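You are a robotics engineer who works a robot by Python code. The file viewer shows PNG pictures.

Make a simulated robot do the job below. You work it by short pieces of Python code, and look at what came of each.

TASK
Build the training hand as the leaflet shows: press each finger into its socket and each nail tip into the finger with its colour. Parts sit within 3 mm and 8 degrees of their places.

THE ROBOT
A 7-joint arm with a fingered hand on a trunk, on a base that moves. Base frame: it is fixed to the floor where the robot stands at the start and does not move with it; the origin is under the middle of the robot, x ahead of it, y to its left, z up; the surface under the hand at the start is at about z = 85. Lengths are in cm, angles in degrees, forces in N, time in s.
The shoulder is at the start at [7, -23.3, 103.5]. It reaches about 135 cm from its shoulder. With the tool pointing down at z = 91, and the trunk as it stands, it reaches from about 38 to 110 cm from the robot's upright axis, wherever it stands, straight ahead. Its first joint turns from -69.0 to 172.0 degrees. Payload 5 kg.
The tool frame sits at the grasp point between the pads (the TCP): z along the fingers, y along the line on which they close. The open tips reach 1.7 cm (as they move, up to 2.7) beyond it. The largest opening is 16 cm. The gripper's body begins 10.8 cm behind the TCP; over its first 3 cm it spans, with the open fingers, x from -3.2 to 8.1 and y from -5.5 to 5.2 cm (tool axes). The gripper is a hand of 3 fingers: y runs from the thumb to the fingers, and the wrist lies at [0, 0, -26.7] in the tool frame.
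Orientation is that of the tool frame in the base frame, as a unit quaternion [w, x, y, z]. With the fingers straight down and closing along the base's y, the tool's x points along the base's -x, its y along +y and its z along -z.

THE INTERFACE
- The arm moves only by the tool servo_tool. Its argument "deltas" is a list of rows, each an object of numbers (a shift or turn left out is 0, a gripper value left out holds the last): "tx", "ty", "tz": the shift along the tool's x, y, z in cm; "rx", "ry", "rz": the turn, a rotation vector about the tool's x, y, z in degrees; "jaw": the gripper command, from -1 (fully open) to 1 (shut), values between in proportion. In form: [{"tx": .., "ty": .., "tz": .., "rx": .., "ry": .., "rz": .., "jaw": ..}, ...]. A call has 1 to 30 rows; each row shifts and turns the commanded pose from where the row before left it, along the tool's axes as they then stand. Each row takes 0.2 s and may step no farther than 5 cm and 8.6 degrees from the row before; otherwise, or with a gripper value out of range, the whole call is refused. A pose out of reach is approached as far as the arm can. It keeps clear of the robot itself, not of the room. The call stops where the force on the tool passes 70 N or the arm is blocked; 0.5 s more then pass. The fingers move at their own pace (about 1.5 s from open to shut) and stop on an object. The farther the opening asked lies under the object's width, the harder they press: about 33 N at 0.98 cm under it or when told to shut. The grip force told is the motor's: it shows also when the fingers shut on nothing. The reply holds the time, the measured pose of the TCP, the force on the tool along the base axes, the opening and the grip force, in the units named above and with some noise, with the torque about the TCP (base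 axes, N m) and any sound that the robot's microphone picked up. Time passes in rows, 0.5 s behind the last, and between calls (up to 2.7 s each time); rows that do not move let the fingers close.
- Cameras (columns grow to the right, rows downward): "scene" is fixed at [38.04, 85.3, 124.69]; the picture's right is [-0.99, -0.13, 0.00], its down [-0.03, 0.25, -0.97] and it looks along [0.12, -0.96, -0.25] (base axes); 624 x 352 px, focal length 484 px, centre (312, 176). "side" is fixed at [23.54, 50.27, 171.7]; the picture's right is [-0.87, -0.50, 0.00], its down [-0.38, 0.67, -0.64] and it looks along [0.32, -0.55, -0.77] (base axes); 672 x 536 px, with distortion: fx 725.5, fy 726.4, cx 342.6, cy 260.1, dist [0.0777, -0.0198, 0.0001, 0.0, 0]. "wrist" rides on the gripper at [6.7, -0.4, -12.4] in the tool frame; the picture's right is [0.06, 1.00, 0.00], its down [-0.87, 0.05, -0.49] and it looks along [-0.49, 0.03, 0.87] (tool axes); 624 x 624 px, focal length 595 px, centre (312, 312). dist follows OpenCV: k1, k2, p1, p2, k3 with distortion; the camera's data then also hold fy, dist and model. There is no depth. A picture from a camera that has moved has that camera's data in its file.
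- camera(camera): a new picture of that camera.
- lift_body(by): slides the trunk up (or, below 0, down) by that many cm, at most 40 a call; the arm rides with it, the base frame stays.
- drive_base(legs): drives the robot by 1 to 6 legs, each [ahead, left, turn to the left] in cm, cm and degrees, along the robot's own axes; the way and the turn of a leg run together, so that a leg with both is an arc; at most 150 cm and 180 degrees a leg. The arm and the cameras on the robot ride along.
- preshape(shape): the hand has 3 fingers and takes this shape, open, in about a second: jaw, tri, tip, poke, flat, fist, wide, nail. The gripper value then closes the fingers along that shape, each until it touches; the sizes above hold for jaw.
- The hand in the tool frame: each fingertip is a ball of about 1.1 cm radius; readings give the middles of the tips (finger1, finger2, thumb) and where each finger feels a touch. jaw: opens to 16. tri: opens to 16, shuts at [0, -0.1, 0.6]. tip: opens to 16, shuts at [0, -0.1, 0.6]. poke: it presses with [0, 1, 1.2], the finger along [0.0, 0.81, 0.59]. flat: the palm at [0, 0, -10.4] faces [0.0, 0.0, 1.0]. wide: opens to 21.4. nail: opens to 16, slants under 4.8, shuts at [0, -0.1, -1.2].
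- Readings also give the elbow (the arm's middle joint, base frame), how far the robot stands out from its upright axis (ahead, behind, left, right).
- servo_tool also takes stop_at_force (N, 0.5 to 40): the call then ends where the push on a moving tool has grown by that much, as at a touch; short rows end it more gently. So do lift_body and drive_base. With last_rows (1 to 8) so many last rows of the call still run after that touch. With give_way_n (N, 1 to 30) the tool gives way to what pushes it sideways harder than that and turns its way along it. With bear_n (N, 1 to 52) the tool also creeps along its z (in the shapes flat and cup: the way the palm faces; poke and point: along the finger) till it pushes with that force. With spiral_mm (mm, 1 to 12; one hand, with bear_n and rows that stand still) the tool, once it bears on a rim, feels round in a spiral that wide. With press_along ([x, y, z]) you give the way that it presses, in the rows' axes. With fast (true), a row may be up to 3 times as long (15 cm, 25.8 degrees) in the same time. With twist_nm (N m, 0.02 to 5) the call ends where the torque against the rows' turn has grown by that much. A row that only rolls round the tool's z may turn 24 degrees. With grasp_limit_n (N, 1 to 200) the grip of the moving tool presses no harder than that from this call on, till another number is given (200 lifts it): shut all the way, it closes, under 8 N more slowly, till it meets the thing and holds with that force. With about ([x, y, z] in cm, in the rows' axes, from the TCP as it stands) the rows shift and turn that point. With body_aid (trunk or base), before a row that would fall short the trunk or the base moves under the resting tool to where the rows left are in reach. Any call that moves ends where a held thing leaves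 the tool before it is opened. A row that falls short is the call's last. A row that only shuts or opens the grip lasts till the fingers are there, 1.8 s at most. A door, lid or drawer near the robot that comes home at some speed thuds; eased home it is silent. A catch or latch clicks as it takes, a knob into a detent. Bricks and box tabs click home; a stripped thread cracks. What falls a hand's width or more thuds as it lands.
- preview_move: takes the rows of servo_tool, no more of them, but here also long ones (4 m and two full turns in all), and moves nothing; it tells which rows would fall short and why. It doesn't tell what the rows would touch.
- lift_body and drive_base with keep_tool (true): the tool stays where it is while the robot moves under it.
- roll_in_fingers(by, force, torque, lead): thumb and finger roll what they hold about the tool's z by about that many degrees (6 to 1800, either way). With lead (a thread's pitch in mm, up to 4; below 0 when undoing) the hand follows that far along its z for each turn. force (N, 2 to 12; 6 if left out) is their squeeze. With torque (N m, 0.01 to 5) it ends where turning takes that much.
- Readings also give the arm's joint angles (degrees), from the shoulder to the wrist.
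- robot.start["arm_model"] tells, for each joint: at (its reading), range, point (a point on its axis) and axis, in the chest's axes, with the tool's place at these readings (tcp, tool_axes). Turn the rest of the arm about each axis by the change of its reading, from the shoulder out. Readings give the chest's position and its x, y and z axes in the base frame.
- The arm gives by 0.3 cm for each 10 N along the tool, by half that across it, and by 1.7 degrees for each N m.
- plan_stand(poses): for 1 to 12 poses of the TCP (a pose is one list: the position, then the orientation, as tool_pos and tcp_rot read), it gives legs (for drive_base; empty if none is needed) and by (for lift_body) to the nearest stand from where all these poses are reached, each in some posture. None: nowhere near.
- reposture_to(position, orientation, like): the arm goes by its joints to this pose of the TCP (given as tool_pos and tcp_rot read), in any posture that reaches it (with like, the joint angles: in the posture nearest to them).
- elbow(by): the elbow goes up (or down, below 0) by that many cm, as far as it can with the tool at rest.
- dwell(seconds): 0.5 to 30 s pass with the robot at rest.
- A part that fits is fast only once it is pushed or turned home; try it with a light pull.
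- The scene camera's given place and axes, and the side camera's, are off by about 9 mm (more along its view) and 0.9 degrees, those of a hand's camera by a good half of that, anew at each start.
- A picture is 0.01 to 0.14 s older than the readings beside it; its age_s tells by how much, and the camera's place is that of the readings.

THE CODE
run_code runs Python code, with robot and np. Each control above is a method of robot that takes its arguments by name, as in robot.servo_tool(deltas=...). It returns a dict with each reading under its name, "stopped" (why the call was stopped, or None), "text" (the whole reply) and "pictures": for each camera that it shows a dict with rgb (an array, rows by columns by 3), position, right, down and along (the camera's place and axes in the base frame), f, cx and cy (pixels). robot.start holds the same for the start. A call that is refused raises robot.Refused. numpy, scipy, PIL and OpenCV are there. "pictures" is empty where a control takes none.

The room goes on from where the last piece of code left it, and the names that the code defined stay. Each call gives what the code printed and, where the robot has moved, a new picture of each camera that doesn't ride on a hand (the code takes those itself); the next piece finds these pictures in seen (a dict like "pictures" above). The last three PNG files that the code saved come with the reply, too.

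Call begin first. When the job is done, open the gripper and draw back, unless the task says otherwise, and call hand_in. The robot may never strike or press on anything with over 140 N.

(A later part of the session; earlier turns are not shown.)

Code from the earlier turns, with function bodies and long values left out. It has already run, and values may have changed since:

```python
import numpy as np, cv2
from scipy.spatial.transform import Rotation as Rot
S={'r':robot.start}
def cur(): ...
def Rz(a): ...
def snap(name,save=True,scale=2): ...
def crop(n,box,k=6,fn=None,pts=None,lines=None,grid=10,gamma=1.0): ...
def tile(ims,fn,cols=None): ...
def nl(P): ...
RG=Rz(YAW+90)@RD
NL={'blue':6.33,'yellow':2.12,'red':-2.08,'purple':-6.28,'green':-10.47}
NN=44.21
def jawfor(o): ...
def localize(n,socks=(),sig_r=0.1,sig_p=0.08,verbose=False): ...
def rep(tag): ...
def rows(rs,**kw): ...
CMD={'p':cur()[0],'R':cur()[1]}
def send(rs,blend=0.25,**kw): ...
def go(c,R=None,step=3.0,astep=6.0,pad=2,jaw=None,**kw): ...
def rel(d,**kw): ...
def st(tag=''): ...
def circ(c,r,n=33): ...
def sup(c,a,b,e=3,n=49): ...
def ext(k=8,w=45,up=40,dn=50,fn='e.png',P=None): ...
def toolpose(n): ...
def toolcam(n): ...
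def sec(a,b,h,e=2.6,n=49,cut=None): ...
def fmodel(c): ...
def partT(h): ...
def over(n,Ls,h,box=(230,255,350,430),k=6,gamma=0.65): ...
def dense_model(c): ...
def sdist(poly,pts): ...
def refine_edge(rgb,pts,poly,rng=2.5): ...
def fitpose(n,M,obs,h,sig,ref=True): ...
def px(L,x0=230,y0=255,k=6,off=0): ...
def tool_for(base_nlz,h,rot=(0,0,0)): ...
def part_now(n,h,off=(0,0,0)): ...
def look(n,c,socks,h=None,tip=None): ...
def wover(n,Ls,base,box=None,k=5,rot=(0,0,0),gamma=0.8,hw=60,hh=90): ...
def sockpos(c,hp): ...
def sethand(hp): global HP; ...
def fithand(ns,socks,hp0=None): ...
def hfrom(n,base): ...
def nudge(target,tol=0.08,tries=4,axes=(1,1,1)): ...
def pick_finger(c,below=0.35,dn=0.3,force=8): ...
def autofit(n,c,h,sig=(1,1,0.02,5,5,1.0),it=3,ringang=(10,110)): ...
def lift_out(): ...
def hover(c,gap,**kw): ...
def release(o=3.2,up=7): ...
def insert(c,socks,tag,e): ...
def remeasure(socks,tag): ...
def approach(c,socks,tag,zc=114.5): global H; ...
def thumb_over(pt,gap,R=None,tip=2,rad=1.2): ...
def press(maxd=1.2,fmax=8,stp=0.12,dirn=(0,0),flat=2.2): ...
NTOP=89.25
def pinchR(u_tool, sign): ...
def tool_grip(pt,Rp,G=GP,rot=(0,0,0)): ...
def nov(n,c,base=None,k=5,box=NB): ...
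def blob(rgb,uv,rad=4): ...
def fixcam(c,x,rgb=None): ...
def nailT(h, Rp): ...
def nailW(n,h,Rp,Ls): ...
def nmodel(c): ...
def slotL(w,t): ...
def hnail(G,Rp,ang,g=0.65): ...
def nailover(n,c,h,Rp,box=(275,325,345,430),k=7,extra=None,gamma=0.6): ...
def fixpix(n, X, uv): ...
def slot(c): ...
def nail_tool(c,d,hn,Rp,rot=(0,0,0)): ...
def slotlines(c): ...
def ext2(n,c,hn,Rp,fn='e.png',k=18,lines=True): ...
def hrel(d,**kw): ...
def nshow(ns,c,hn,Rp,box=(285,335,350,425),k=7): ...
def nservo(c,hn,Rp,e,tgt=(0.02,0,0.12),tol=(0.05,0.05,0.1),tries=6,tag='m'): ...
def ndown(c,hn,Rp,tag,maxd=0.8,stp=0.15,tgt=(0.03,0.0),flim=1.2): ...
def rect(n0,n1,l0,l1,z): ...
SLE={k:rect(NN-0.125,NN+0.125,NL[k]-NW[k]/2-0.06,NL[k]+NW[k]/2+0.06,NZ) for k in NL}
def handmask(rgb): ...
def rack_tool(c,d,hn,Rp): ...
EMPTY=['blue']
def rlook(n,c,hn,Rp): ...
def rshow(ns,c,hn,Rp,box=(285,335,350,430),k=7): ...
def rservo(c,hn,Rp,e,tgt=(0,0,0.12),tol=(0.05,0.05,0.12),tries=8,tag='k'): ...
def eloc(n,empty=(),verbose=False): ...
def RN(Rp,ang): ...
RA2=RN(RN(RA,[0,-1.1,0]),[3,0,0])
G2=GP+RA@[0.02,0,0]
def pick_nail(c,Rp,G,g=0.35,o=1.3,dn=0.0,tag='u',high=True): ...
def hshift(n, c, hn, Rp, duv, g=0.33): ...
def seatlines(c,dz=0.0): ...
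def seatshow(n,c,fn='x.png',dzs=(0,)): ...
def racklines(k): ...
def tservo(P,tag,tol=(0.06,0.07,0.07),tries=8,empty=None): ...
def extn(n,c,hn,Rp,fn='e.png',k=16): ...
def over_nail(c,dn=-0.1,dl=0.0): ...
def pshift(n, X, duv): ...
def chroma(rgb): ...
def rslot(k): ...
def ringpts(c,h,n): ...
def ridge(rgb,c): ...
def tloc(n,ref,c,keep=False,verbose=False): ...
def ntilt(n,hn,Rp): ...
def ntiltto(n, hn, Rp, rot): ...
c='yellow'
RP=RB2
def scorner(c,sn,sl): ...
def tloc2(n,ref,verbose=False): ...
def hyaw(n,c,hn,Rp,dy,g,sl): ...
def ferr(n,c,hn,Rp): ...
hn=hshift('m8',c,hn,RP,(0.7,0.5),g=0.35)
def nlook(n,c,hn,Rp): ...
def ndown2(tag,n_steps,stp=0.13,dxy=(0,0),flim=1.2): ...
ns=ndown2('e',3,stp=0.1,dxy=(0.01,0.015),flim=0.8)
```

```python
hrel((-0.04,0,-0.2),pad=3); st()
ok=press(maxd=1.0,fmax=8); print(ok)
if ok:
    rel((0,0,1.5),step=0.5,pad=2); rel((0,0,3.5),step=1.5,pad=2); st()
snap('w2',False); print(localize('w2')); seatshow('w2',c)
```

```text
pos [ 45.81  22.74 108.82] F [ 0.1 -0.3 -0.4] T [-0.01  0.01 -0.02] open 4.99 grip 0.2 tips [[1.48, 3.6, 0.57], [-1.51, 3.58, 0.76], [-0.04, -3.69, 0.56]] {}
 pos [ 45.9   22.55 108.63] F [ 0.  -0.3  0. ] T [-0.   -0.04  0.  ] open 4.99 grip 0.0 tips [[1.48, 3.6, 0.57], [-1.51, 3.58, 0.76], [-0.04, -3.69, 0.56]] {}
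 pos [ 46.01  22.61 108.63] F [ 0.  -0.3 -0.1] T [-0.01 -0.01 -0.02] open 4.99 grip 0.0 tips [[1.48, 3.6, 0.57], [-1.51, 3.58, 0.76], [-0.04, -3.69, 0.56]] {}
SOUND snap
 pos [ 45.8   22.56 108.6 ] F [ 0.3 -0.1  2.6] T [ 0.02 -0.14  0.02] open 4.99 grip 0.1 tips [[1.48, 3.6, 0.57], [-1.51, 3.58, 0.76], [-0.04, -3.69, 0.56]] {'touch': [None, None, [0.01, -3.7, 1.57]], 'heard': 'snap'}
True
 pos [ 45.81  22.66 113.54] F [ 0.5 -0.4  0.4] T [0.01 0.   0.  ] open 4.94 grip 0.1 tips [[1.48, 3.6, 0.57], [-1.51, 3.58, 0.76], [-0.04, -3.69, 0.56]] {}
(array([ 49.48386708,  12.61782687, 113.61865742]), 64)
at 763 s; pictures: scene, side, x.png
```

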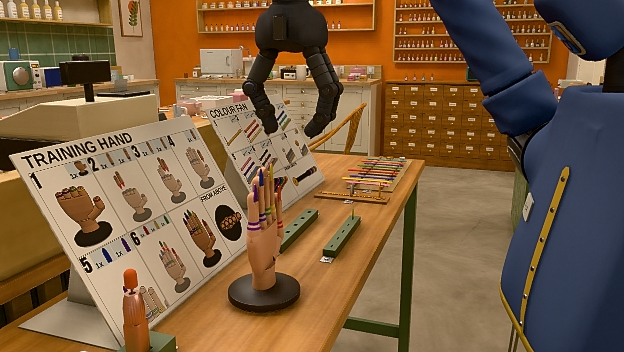

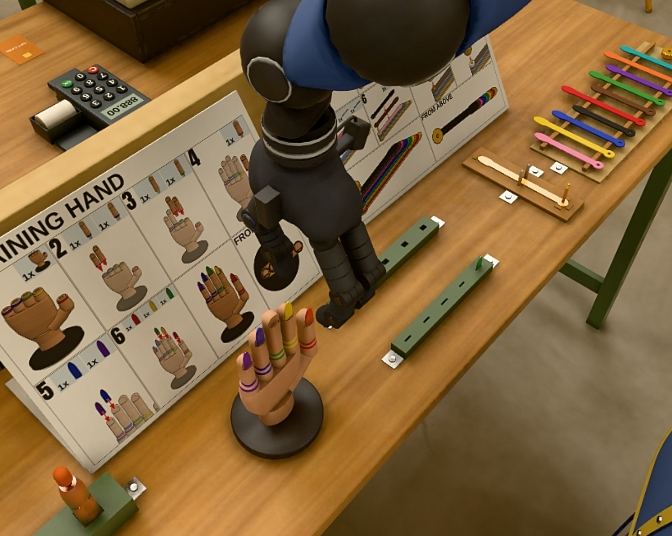

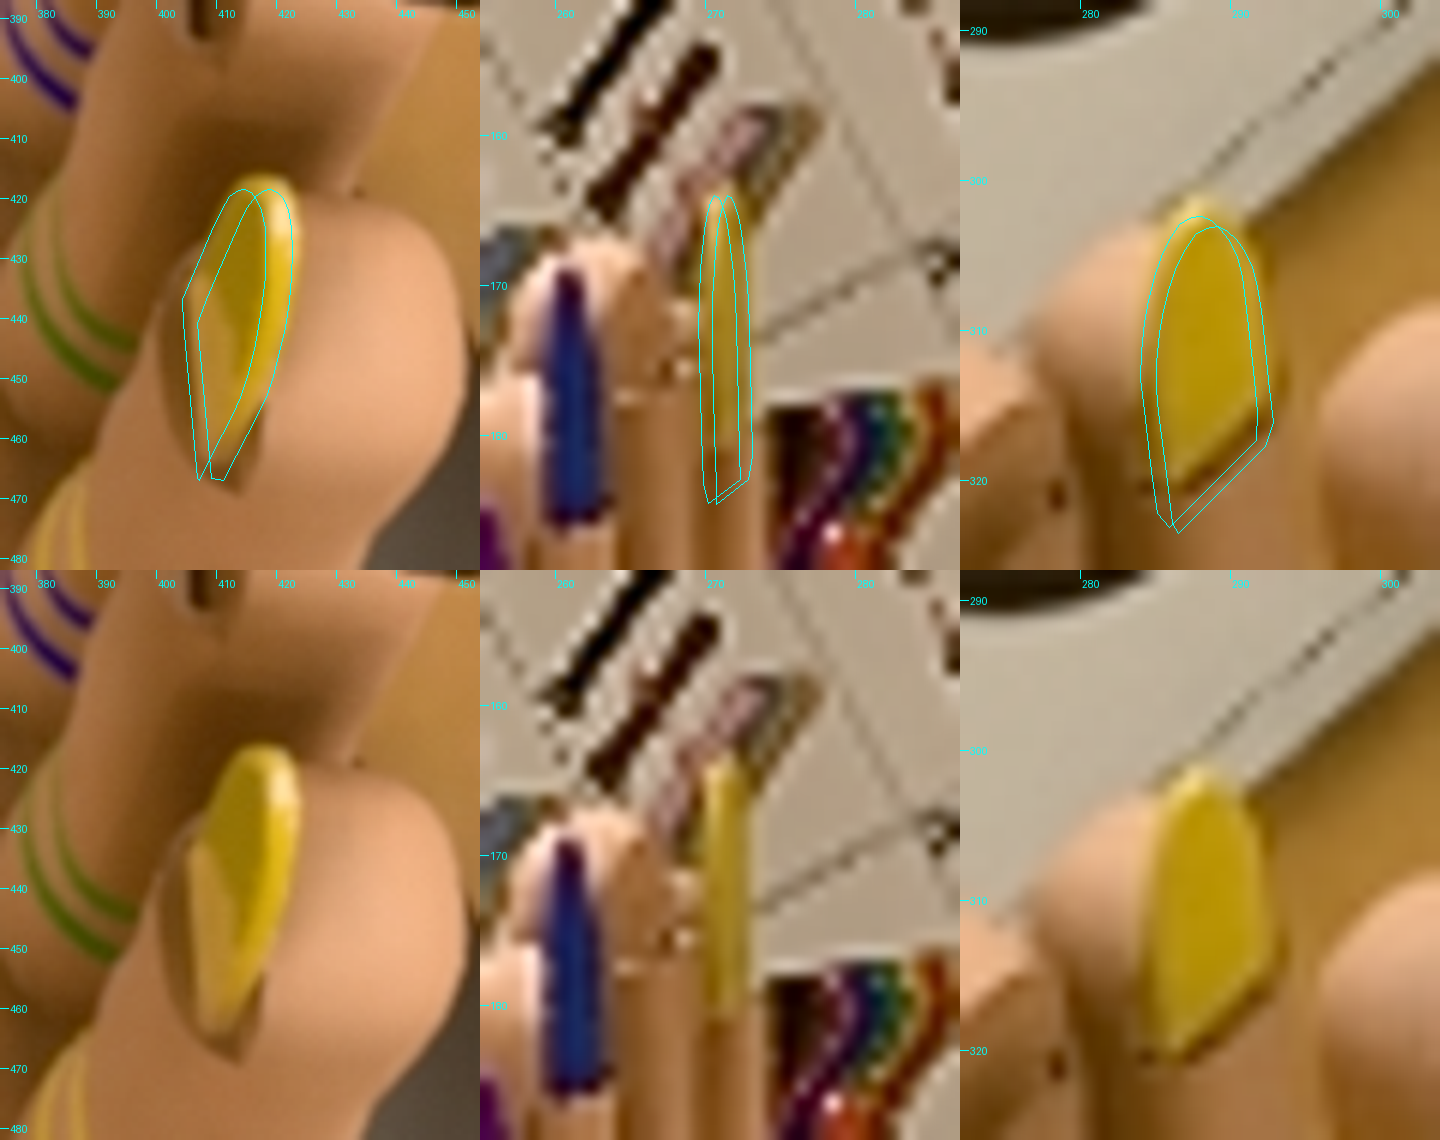

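```python
c='green'; RA3=RA2@Rz(5.0)
P,R=tool_grip((NN,NL[c],NTOP-0.33),RA3,G2); print(P)
go([44,10,114],step=3,jaw=jawfor(0.8))
go([P[0],P[1],104],R,step=3); go(P+[0,0,4],R,step=2); st(); print(S['r']['joint angles'])
snap('u2',False); eloc('u2',EMPTY,True); print(nl(toolpose('u2')[0])-P)
crop('u2',(200,290,440,600),3,lines=racklines('green')+[np.array(e) for k in ['purple'] for e in SLE[k]],gamma=0.8,fn='x.png',grid=20)
```

```text
[44.8252984  -9.9039118  89.29056768]
 pos [44.86 -9.95 93.4 ] F [ 0.3  0.2 -0.4] T [ 0.   -0.01  0.03] open 0.88 grip 0.0 tips [[1.52, 1.49, 0.55], [-1.55, 1.52, 0.63], [-0.03, -1.56, 0.49]] {}
[145.5, 39.6, -120.8, 134.5, -68.6, 39.6, 57.4]
eloc u2 137 [ 0.06   0.012  0.049 -0.013  0.011]
[0.03199811 0.01476525 4.03196576]
at 769 s; pictures: scene, side, x.png
```

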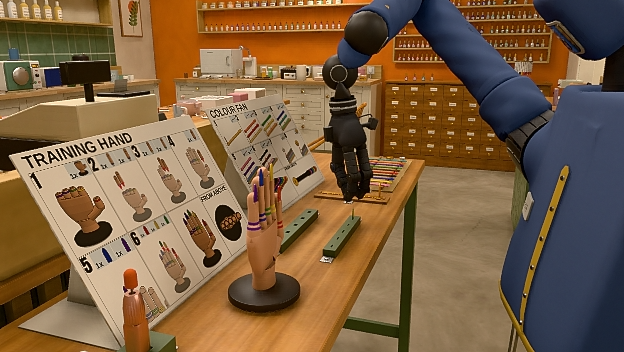

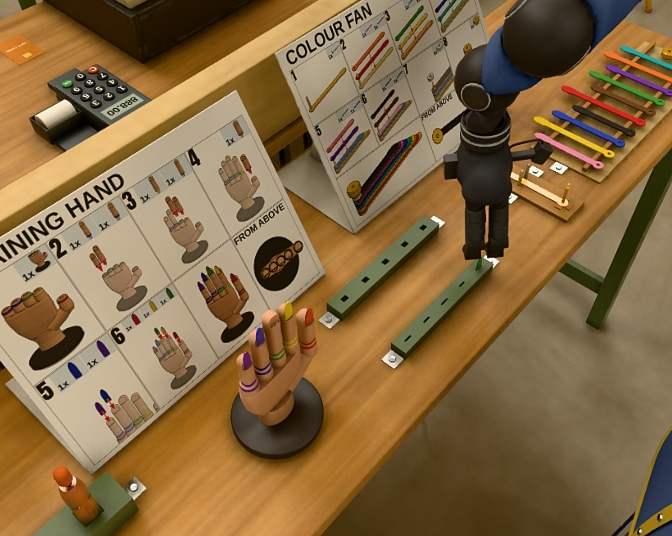

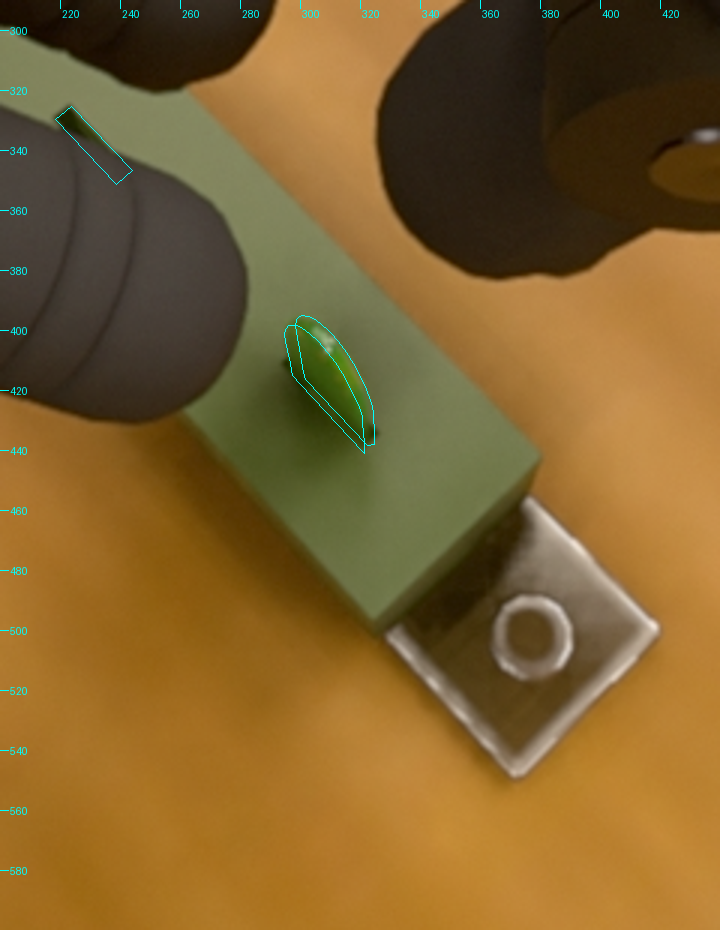

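```python
rel((0,0,-2.5),step=0.8); tservo(P+[0,0,1.5],'u0',tol=(0.1,0.1,0.15))
rel((0,0,-1.45),step=0.4,stop_at_force=3); tservo(P,'u1'); send([{},{},{}]); st()
crop('u1',(230,290,440,500),5,lines=racklines('green')+[np.array(e) for e in SLE['green']],gamma=0.7,fn='x.png',grid=20)
```

```text
tool err [ 0.061 -0.011  0.063]
  tool err [ 0.111  0.187 -0.   ]
  tool err [-0.04  -0.15   0.106]
  tool err [0.076 0.176 0.052]
  tool err [ 0.08   0.04  -0.088]
  tool err [-0.039 -0.    -0.017]
 pos [ 44.76 -10.08  89.34] F [-0.   0.2  0.2] T [-0.01  0.06 -0.01] open 0.88 grip 0.0 tips [[1.52, 1.49, 0.55], [-1.55, 1.52, 0.63], [-0.03, -1.56, 0.49]] {}
at 775 s; pictures: scene, side, x.png
```

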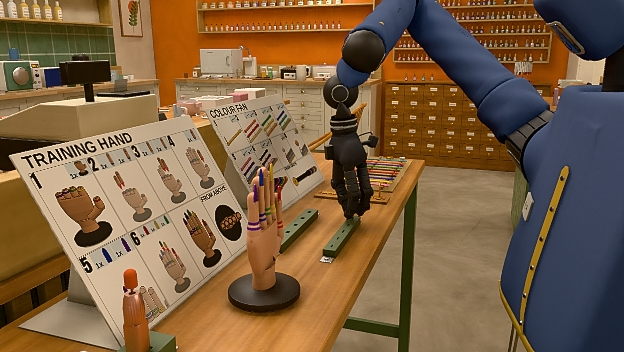

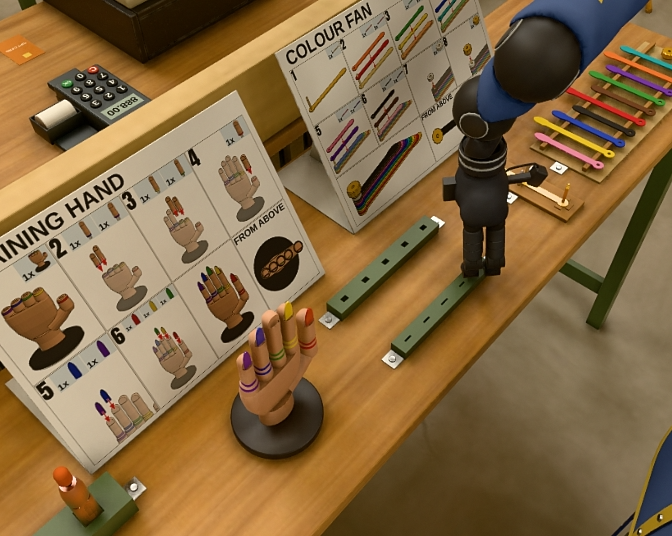

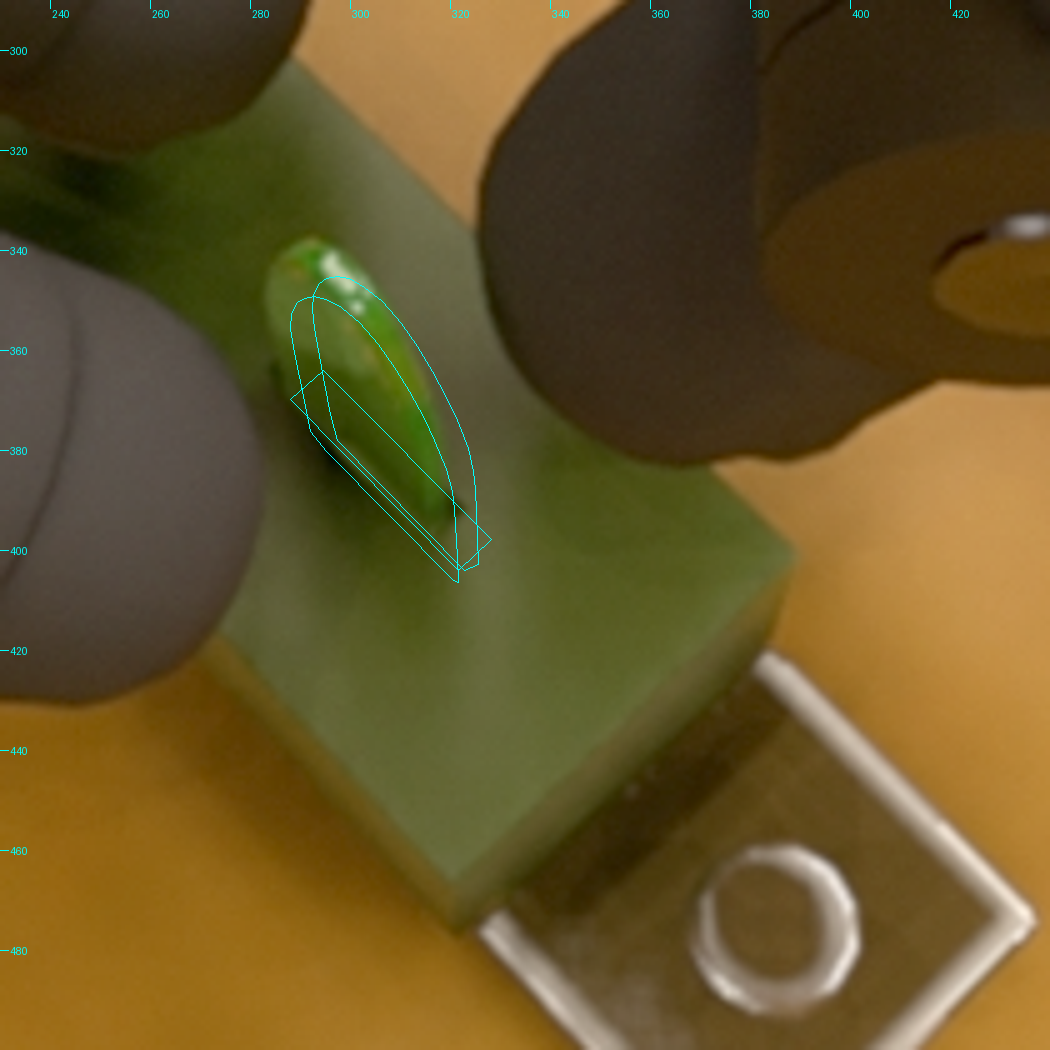

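```python
rel((0.02,0.19,0.02),pad=4); st(); snap('u1',False)
hn=hnail(G2,RA3,[0,0,0],g=0.33); RP=RA3
tile([nailover('u1',c,hn,RP,box=(270,325,345,420),k=9,gamma=0.8),crop('u1',(270,325,345,420),9,gamma=0.8)],'x.png')
```

```text
pos [44.86 -9.9  89.4 ] F [-0.1  0.2 -0.3] T [-0.02  0.02  0.02] open 0.88 grip 0.0 tips [[1.52, 1.49, 0.55], [-1.55, 1.52, 0.63], [-0.03, -1.56, 0.49]] {}
at 776 s; pictures: scene, side, x.png
```

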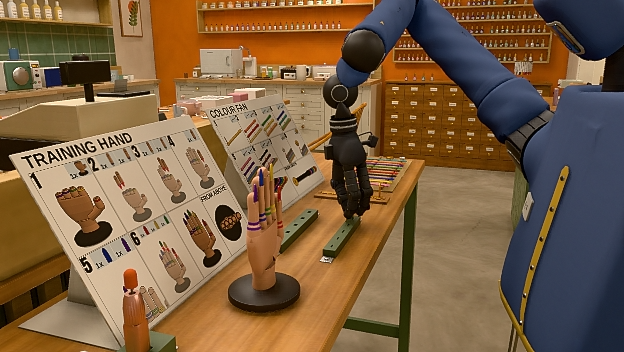

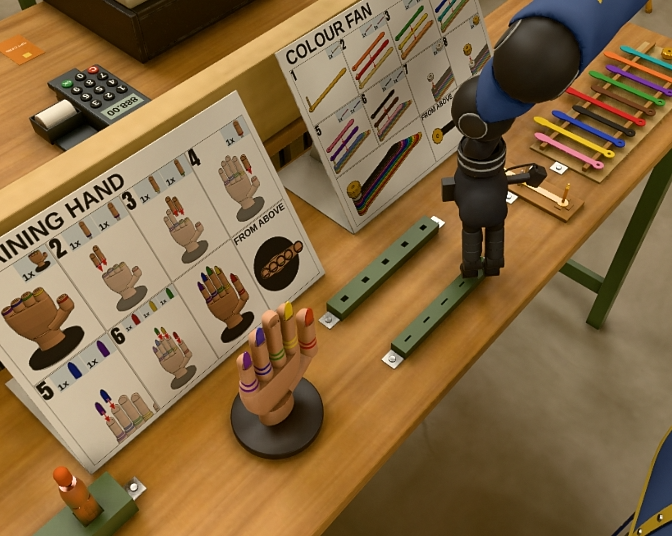

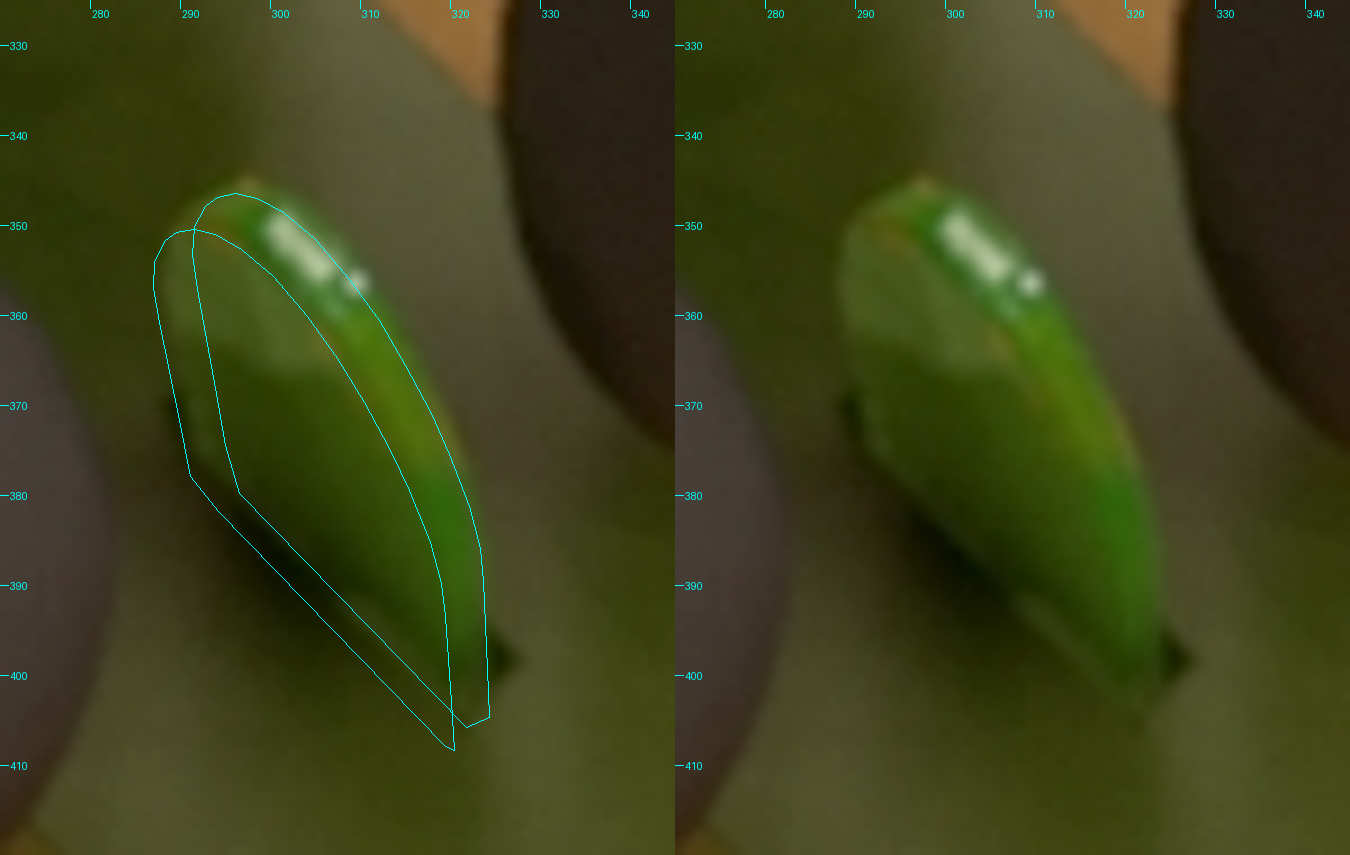

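```python
send([{'jaw':1.0},{},{},{}],grasp_limit_n=5); st(); snap('v0',False)
t=S['r'].get('touch'); assert t and t[0] and t[2]
rel((0,0,0.5),step=0.25,pad=3); st(); snap('v1',False)
rel((0,0,1.0),step=0.3,pad=3); st(); EMPTY.append('green'); snap('v2',False)
rel((0,0,4),step=1.0,pad=3); st(); snap('v3',False)
tile([nailover('v1',c,hn,RP),nailover('v2',c,hn,RP),nailover('v3',c,hn,RP),crop('v3',(275,325,345,430),7,gamma=0.6)],'x.png')
```

```text
pos [44.86 -9.9  89.4 ] F [ 0.  -0.1  0.2] T [-0.02  0.01  0.02] open 0.0 grip 4.7 tips [[1.48, 0.86, 0.61], [-1.51, 0.6, 0.61], [0.01, -0.64, 0.42]] {'touch': [[0.86, 0.2, 0.43], None, [-0.03, -0.02, 0.62]]}
 pos [44.69 -9.87 89.9 ] F [0.1 0.2 0. ] T [ 0.02 -0.03 -0.04] open 0.0 grip 4.7 tips [[1.51, 0.77, 0.65], [-1.51, 0.6, 0.61], [0.01, -0.64, 0.42]] {'touch': [[0.87, 0.22, 0.55], None, [0.15, 0.01, 0.5]]}
 pos [44.75 -9.88 90.91] F [-0.1  0.1  0.3] T [0.01 0.04 0.01] open 0.0 grip 4.6 tips [[1.51, 0.77, 0.65], [-1.51, 0.6, 0.61], [0.01, -0.64, 0.42]] {'touch': [[0.9, 0.28, 0.46], None, [-0.03, -0.05, 0.5]]}
 pos [44.81 -9.9  94.95] F [-0.1  0.2 -0.1] T [0.03 0.03 0.02] open 0.0 grip 5.5 tips [[1.51, 0.77, 0.65], [-1.51, 0.6, 0.61], [0.01, -0.64, 0.42]] {'touch': [[0.89, 0.23, 0.42], None, [0.03, 0.01, 0.49]]}
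at 782 s; pictures: scene, side, x.png
```

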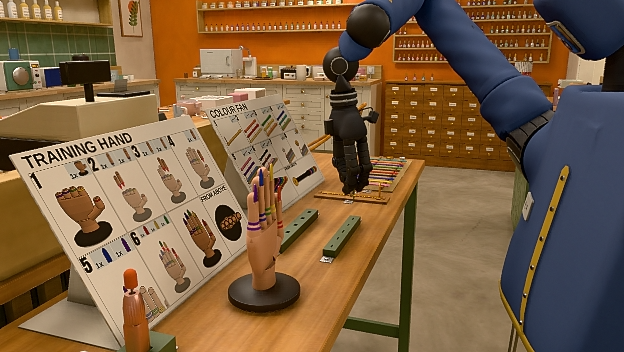

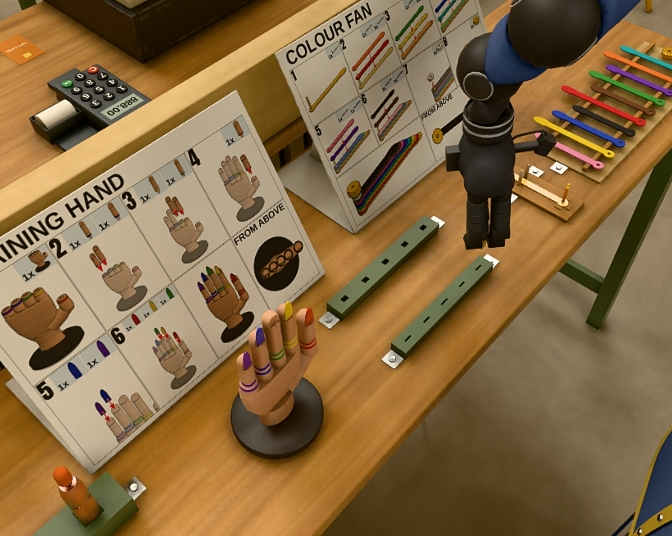

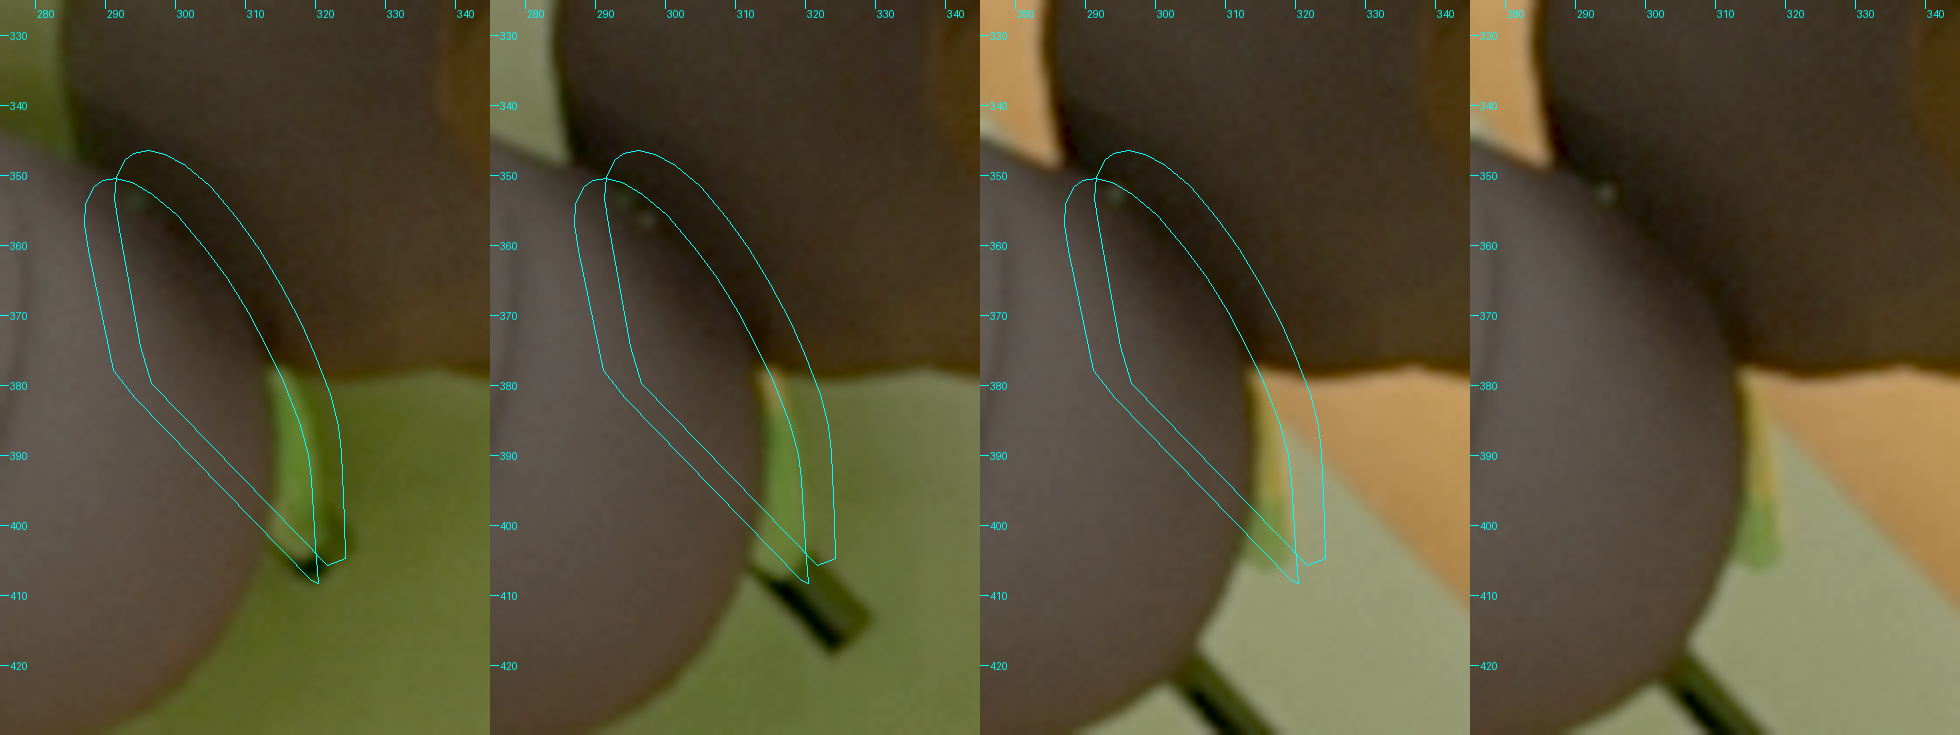

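```python
hn=hnail(G2+[0,0.13,0],RA3,[0,0,0],g=0.33)
send([{},{},{},{},{},{},{},{},{},{}]); st(); snap('v4',False); eloc('v4',EMPTY)
tile([nailover('v3',c,hn,RP),nailover('v4',c,hn,RP),crop('v4',(275,325,345,430),7,gamma=0.45)],'x.png')
extn('v4',c,hn,RP)
```

```text
pos [44.81 -9.91 94.95] F [-0.1  0.2 -0. ] T [ 0.01  0.02 -0.06] open 0.0 grip 5.1 tips [[1.51, 0.77, 0.65], [-1.51, 0.6, 0.61], [0.01, -0.64, 0.42]] {'touch': [[0.91, 0.16, 0.55], None, [0.06, -0.03, 0.5]]}
at 784 s; pictures: scene, side, x.png, e.png
```

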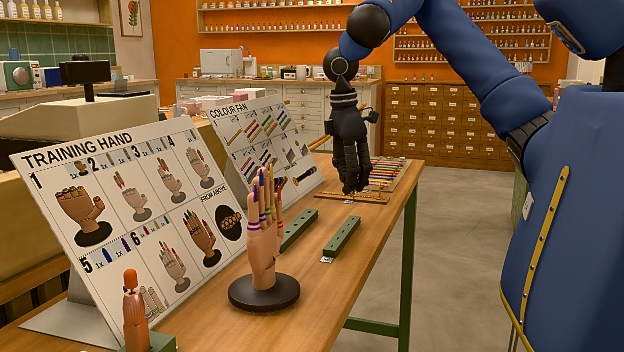

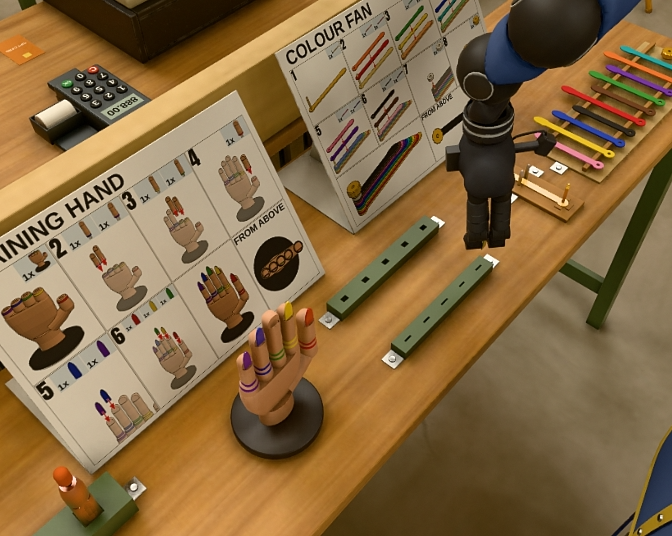

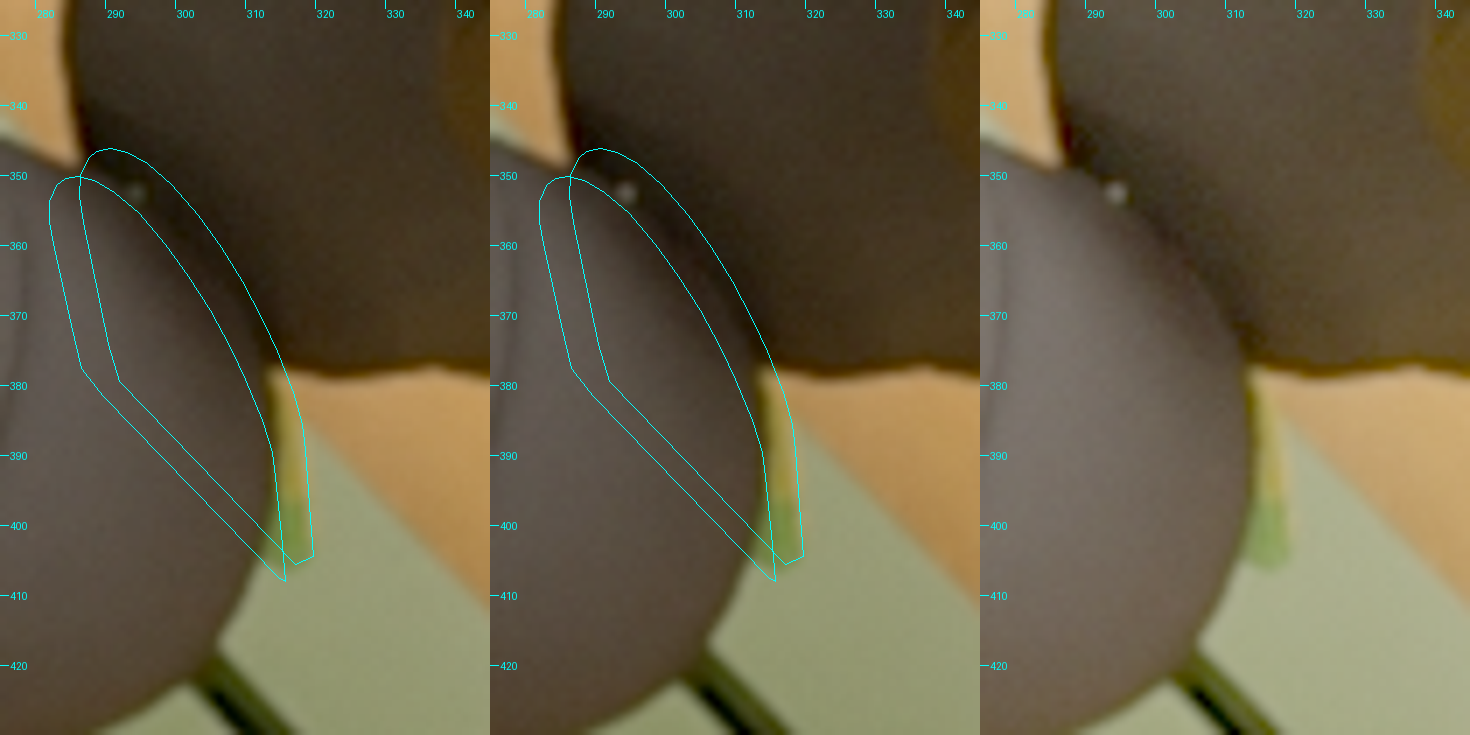

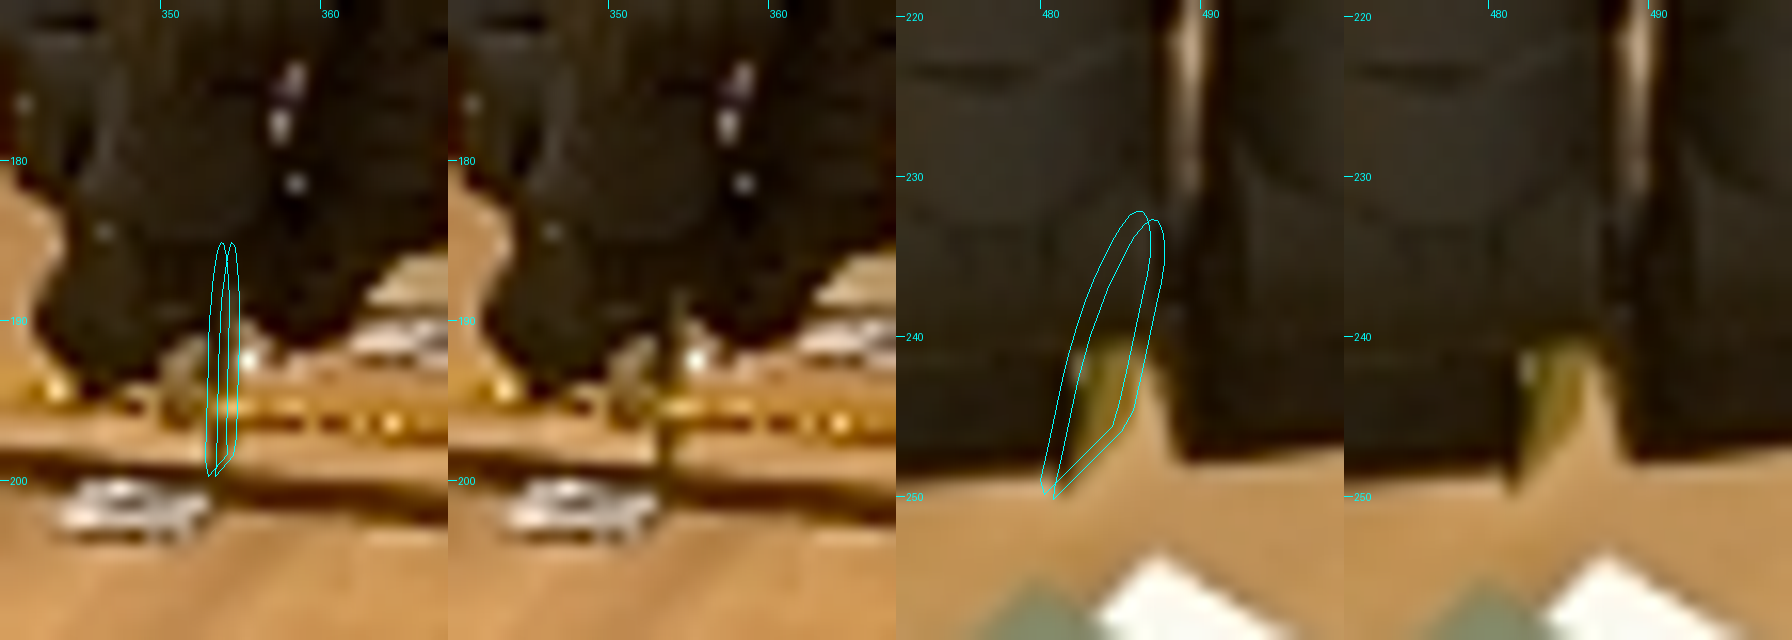

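```python
p0=nl(cur()[0]); go([p0[0],p0[1],115],step=2.0)
P,R=nail_tool(c,(-0.2,0,3.0),hn,RP,(0,-2.0,0)); print(P)
go([P[0],P[1],115],R,step=2.0); go(P,R,step=0.6,stop_at_force=3); st()
e=nlook('m0',c,hn,RP); print(ntilt('m0',hn,RP))
nshow(['m0'],c,hn,RP,box=(260,325,380,460),k=7)
extn('m0',c,hn,RP)
```

```text
[ 49.81977962  25.41945046 111.82455605]
 pos [ 49.99  25.48 111.73] F [ 0.3 -0.2 -0.2] T [-0.01  0.01  0.  ] open 0.0 grip 5.3 tips [[1.51, 0.77, 0.65], [-1.51, 0.6, 0.61], [0.01, -0.64, 0.42]] {'touch': [[0.92, 0.17, 0.46], None, [0.1, -0.04, 0.49]]}
  m0 foot-slot [0.021 0.025 2.994] nf 131 [-0.01 -0.07  0.01  0.04  0.05 -0.05]
[-0.4 -2.  -0.1]
at 793 s; pictures: scene, side, x.png, e.png
```

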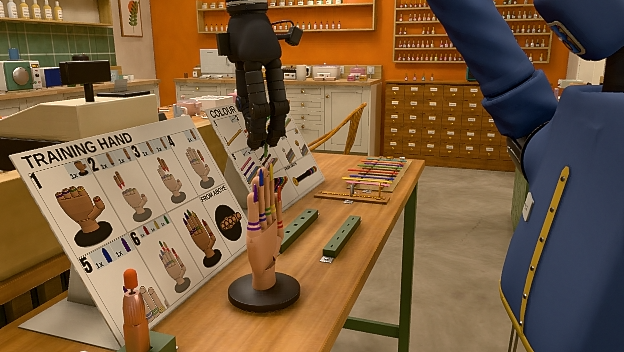

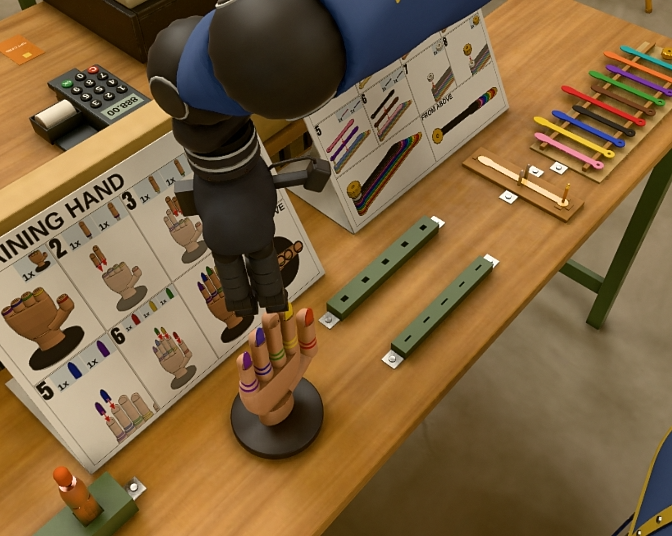

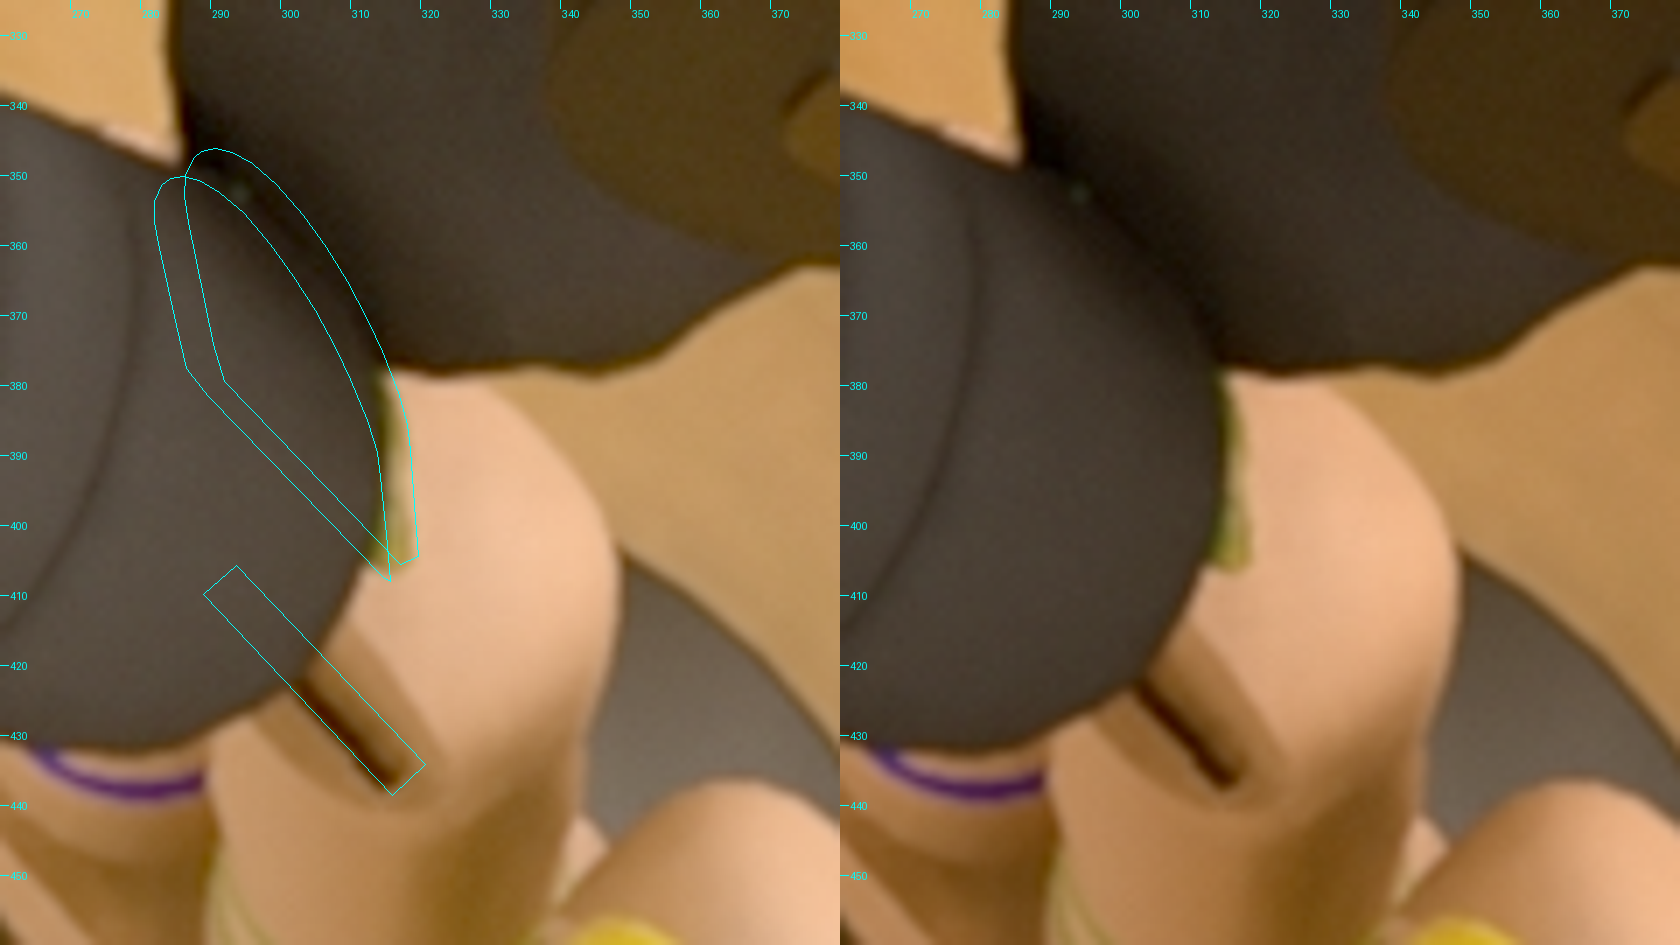

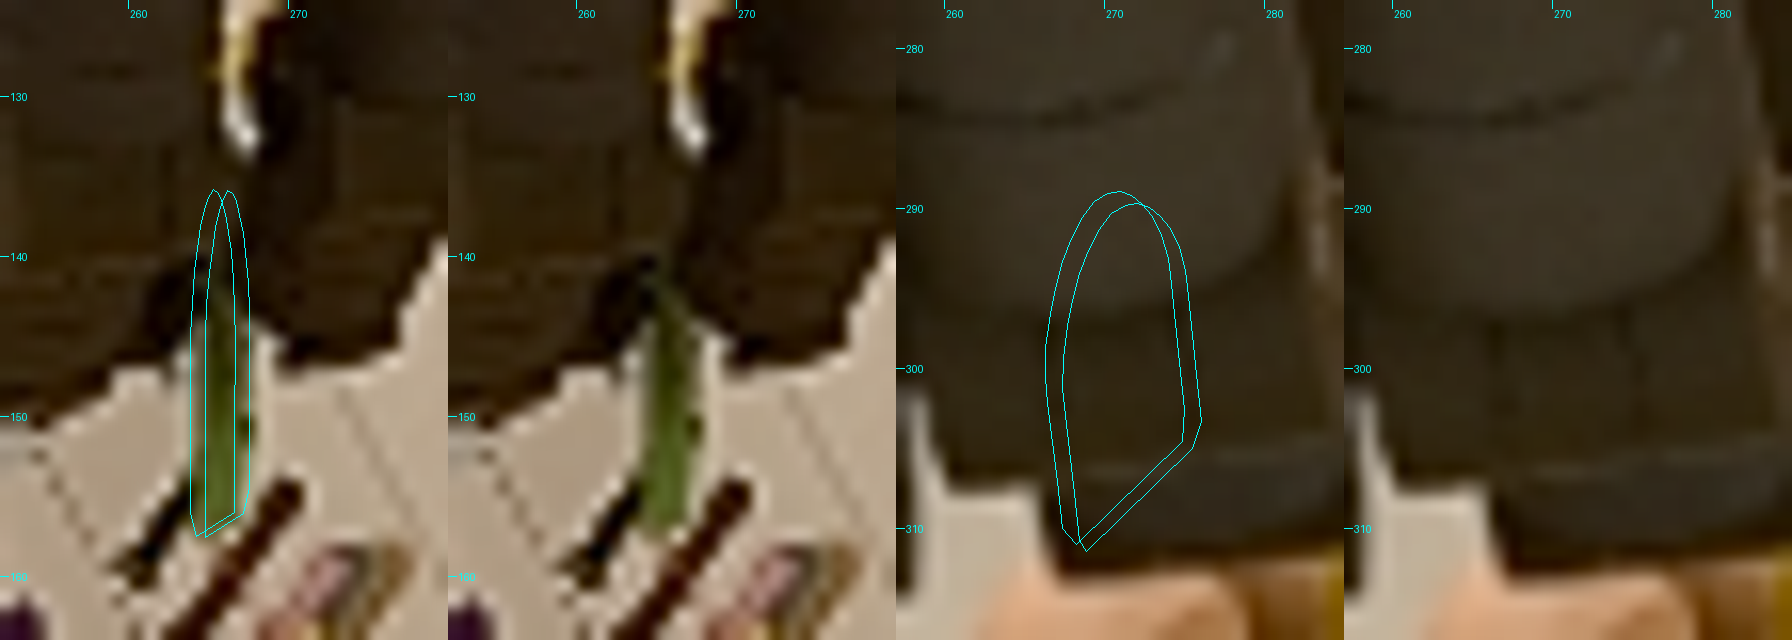

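```python
hn=hshift('m0',c,hn,RP,(-0.7,0.6)); e=ferr('m0',c,hn,RP)
hrel(np.array([-0.2,0,1.7])-e,step=0.4,pad=3); e=nlook('m1',c,hn,RP)
hrel(np.array([-0.15,0,0.7])-e,step=0.25,pad=3); st(); e=nlook('m2',c,hn,RP)
e=nservo(c,hn,RP,e,tgt=(0.02,0,0.18),tag='m3'); send([{},{},{}]); st()
nshow(['m2','m3'],c,hn,RP,box=(290,365,340,430),k=12)
ext2('m3',c,hn,RP,lines=False)
```

```text
hshift [0.01854418 0.50560413]
  m1 foot-slot [-0.331  0.006  1.695] nf 106 [-0.04 -0.   -0.05 -0.04  0.04  0.01]
 pos [ 50.03  25.4  109.45] F [ 0.1  0.2 -0.1] T [ 0.   -0.02 -0.03] open 0.0 grip 4.9 tips [[1.51, 0.77, 0.65], [-1.51, 0.6, 0.61], [0.01, -0.64, 0.42]] {'touch': [[0.88, 0.3, 0.51], None, [0.11, -0.01, 0.54]]}
  m2 foot-slot [-0.081 -0.025  0.668] nf 131 [ 0.03 -0.01 -0.09 -0.01 -0.    0.08]
  m3 foot-slot [-0.108 -0.06   0.196] nf 122 [ 0.02 -0.   -0.04  0.05 -0.04  0.08]
  m3 foot-slot [0.05  0.119 0.249] nf 123 [-0.04  0.04  0.04  0.09 -0.    0.07]
  m3 foot-slot [ 0.083 -0.054  0.131] nf 116 [-0.06  0.01  0.06 -0.06 -0.03  0.01]
  m3 foot-slot [ 0.082 -0.037  0.146] nf 107 [-0.06 -0.01  0.06 -0.05 -0.02  0.02]
  m3 foot-slot [0.067 0.045 0.254] nf 119 [-0.01  0.    0.04 -0.08  0.08  0.04]
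 pos [ 50.13  25.45 108.96] F [-0.3  0.2  0.1] T [ 0.02 -0.03  0.02] open 0.0 grip 4.7 tips [[1.51, 0.77, 0.65], [-1.51, 0.77, 0.57], [0.01, -0.58, 0.52]] {'touch': [[0.87, 0.24, 0.53], None, [0.14, 0.1, 0.46]]}
at 801 s; pictures: scene, side, x.png, e.png
```

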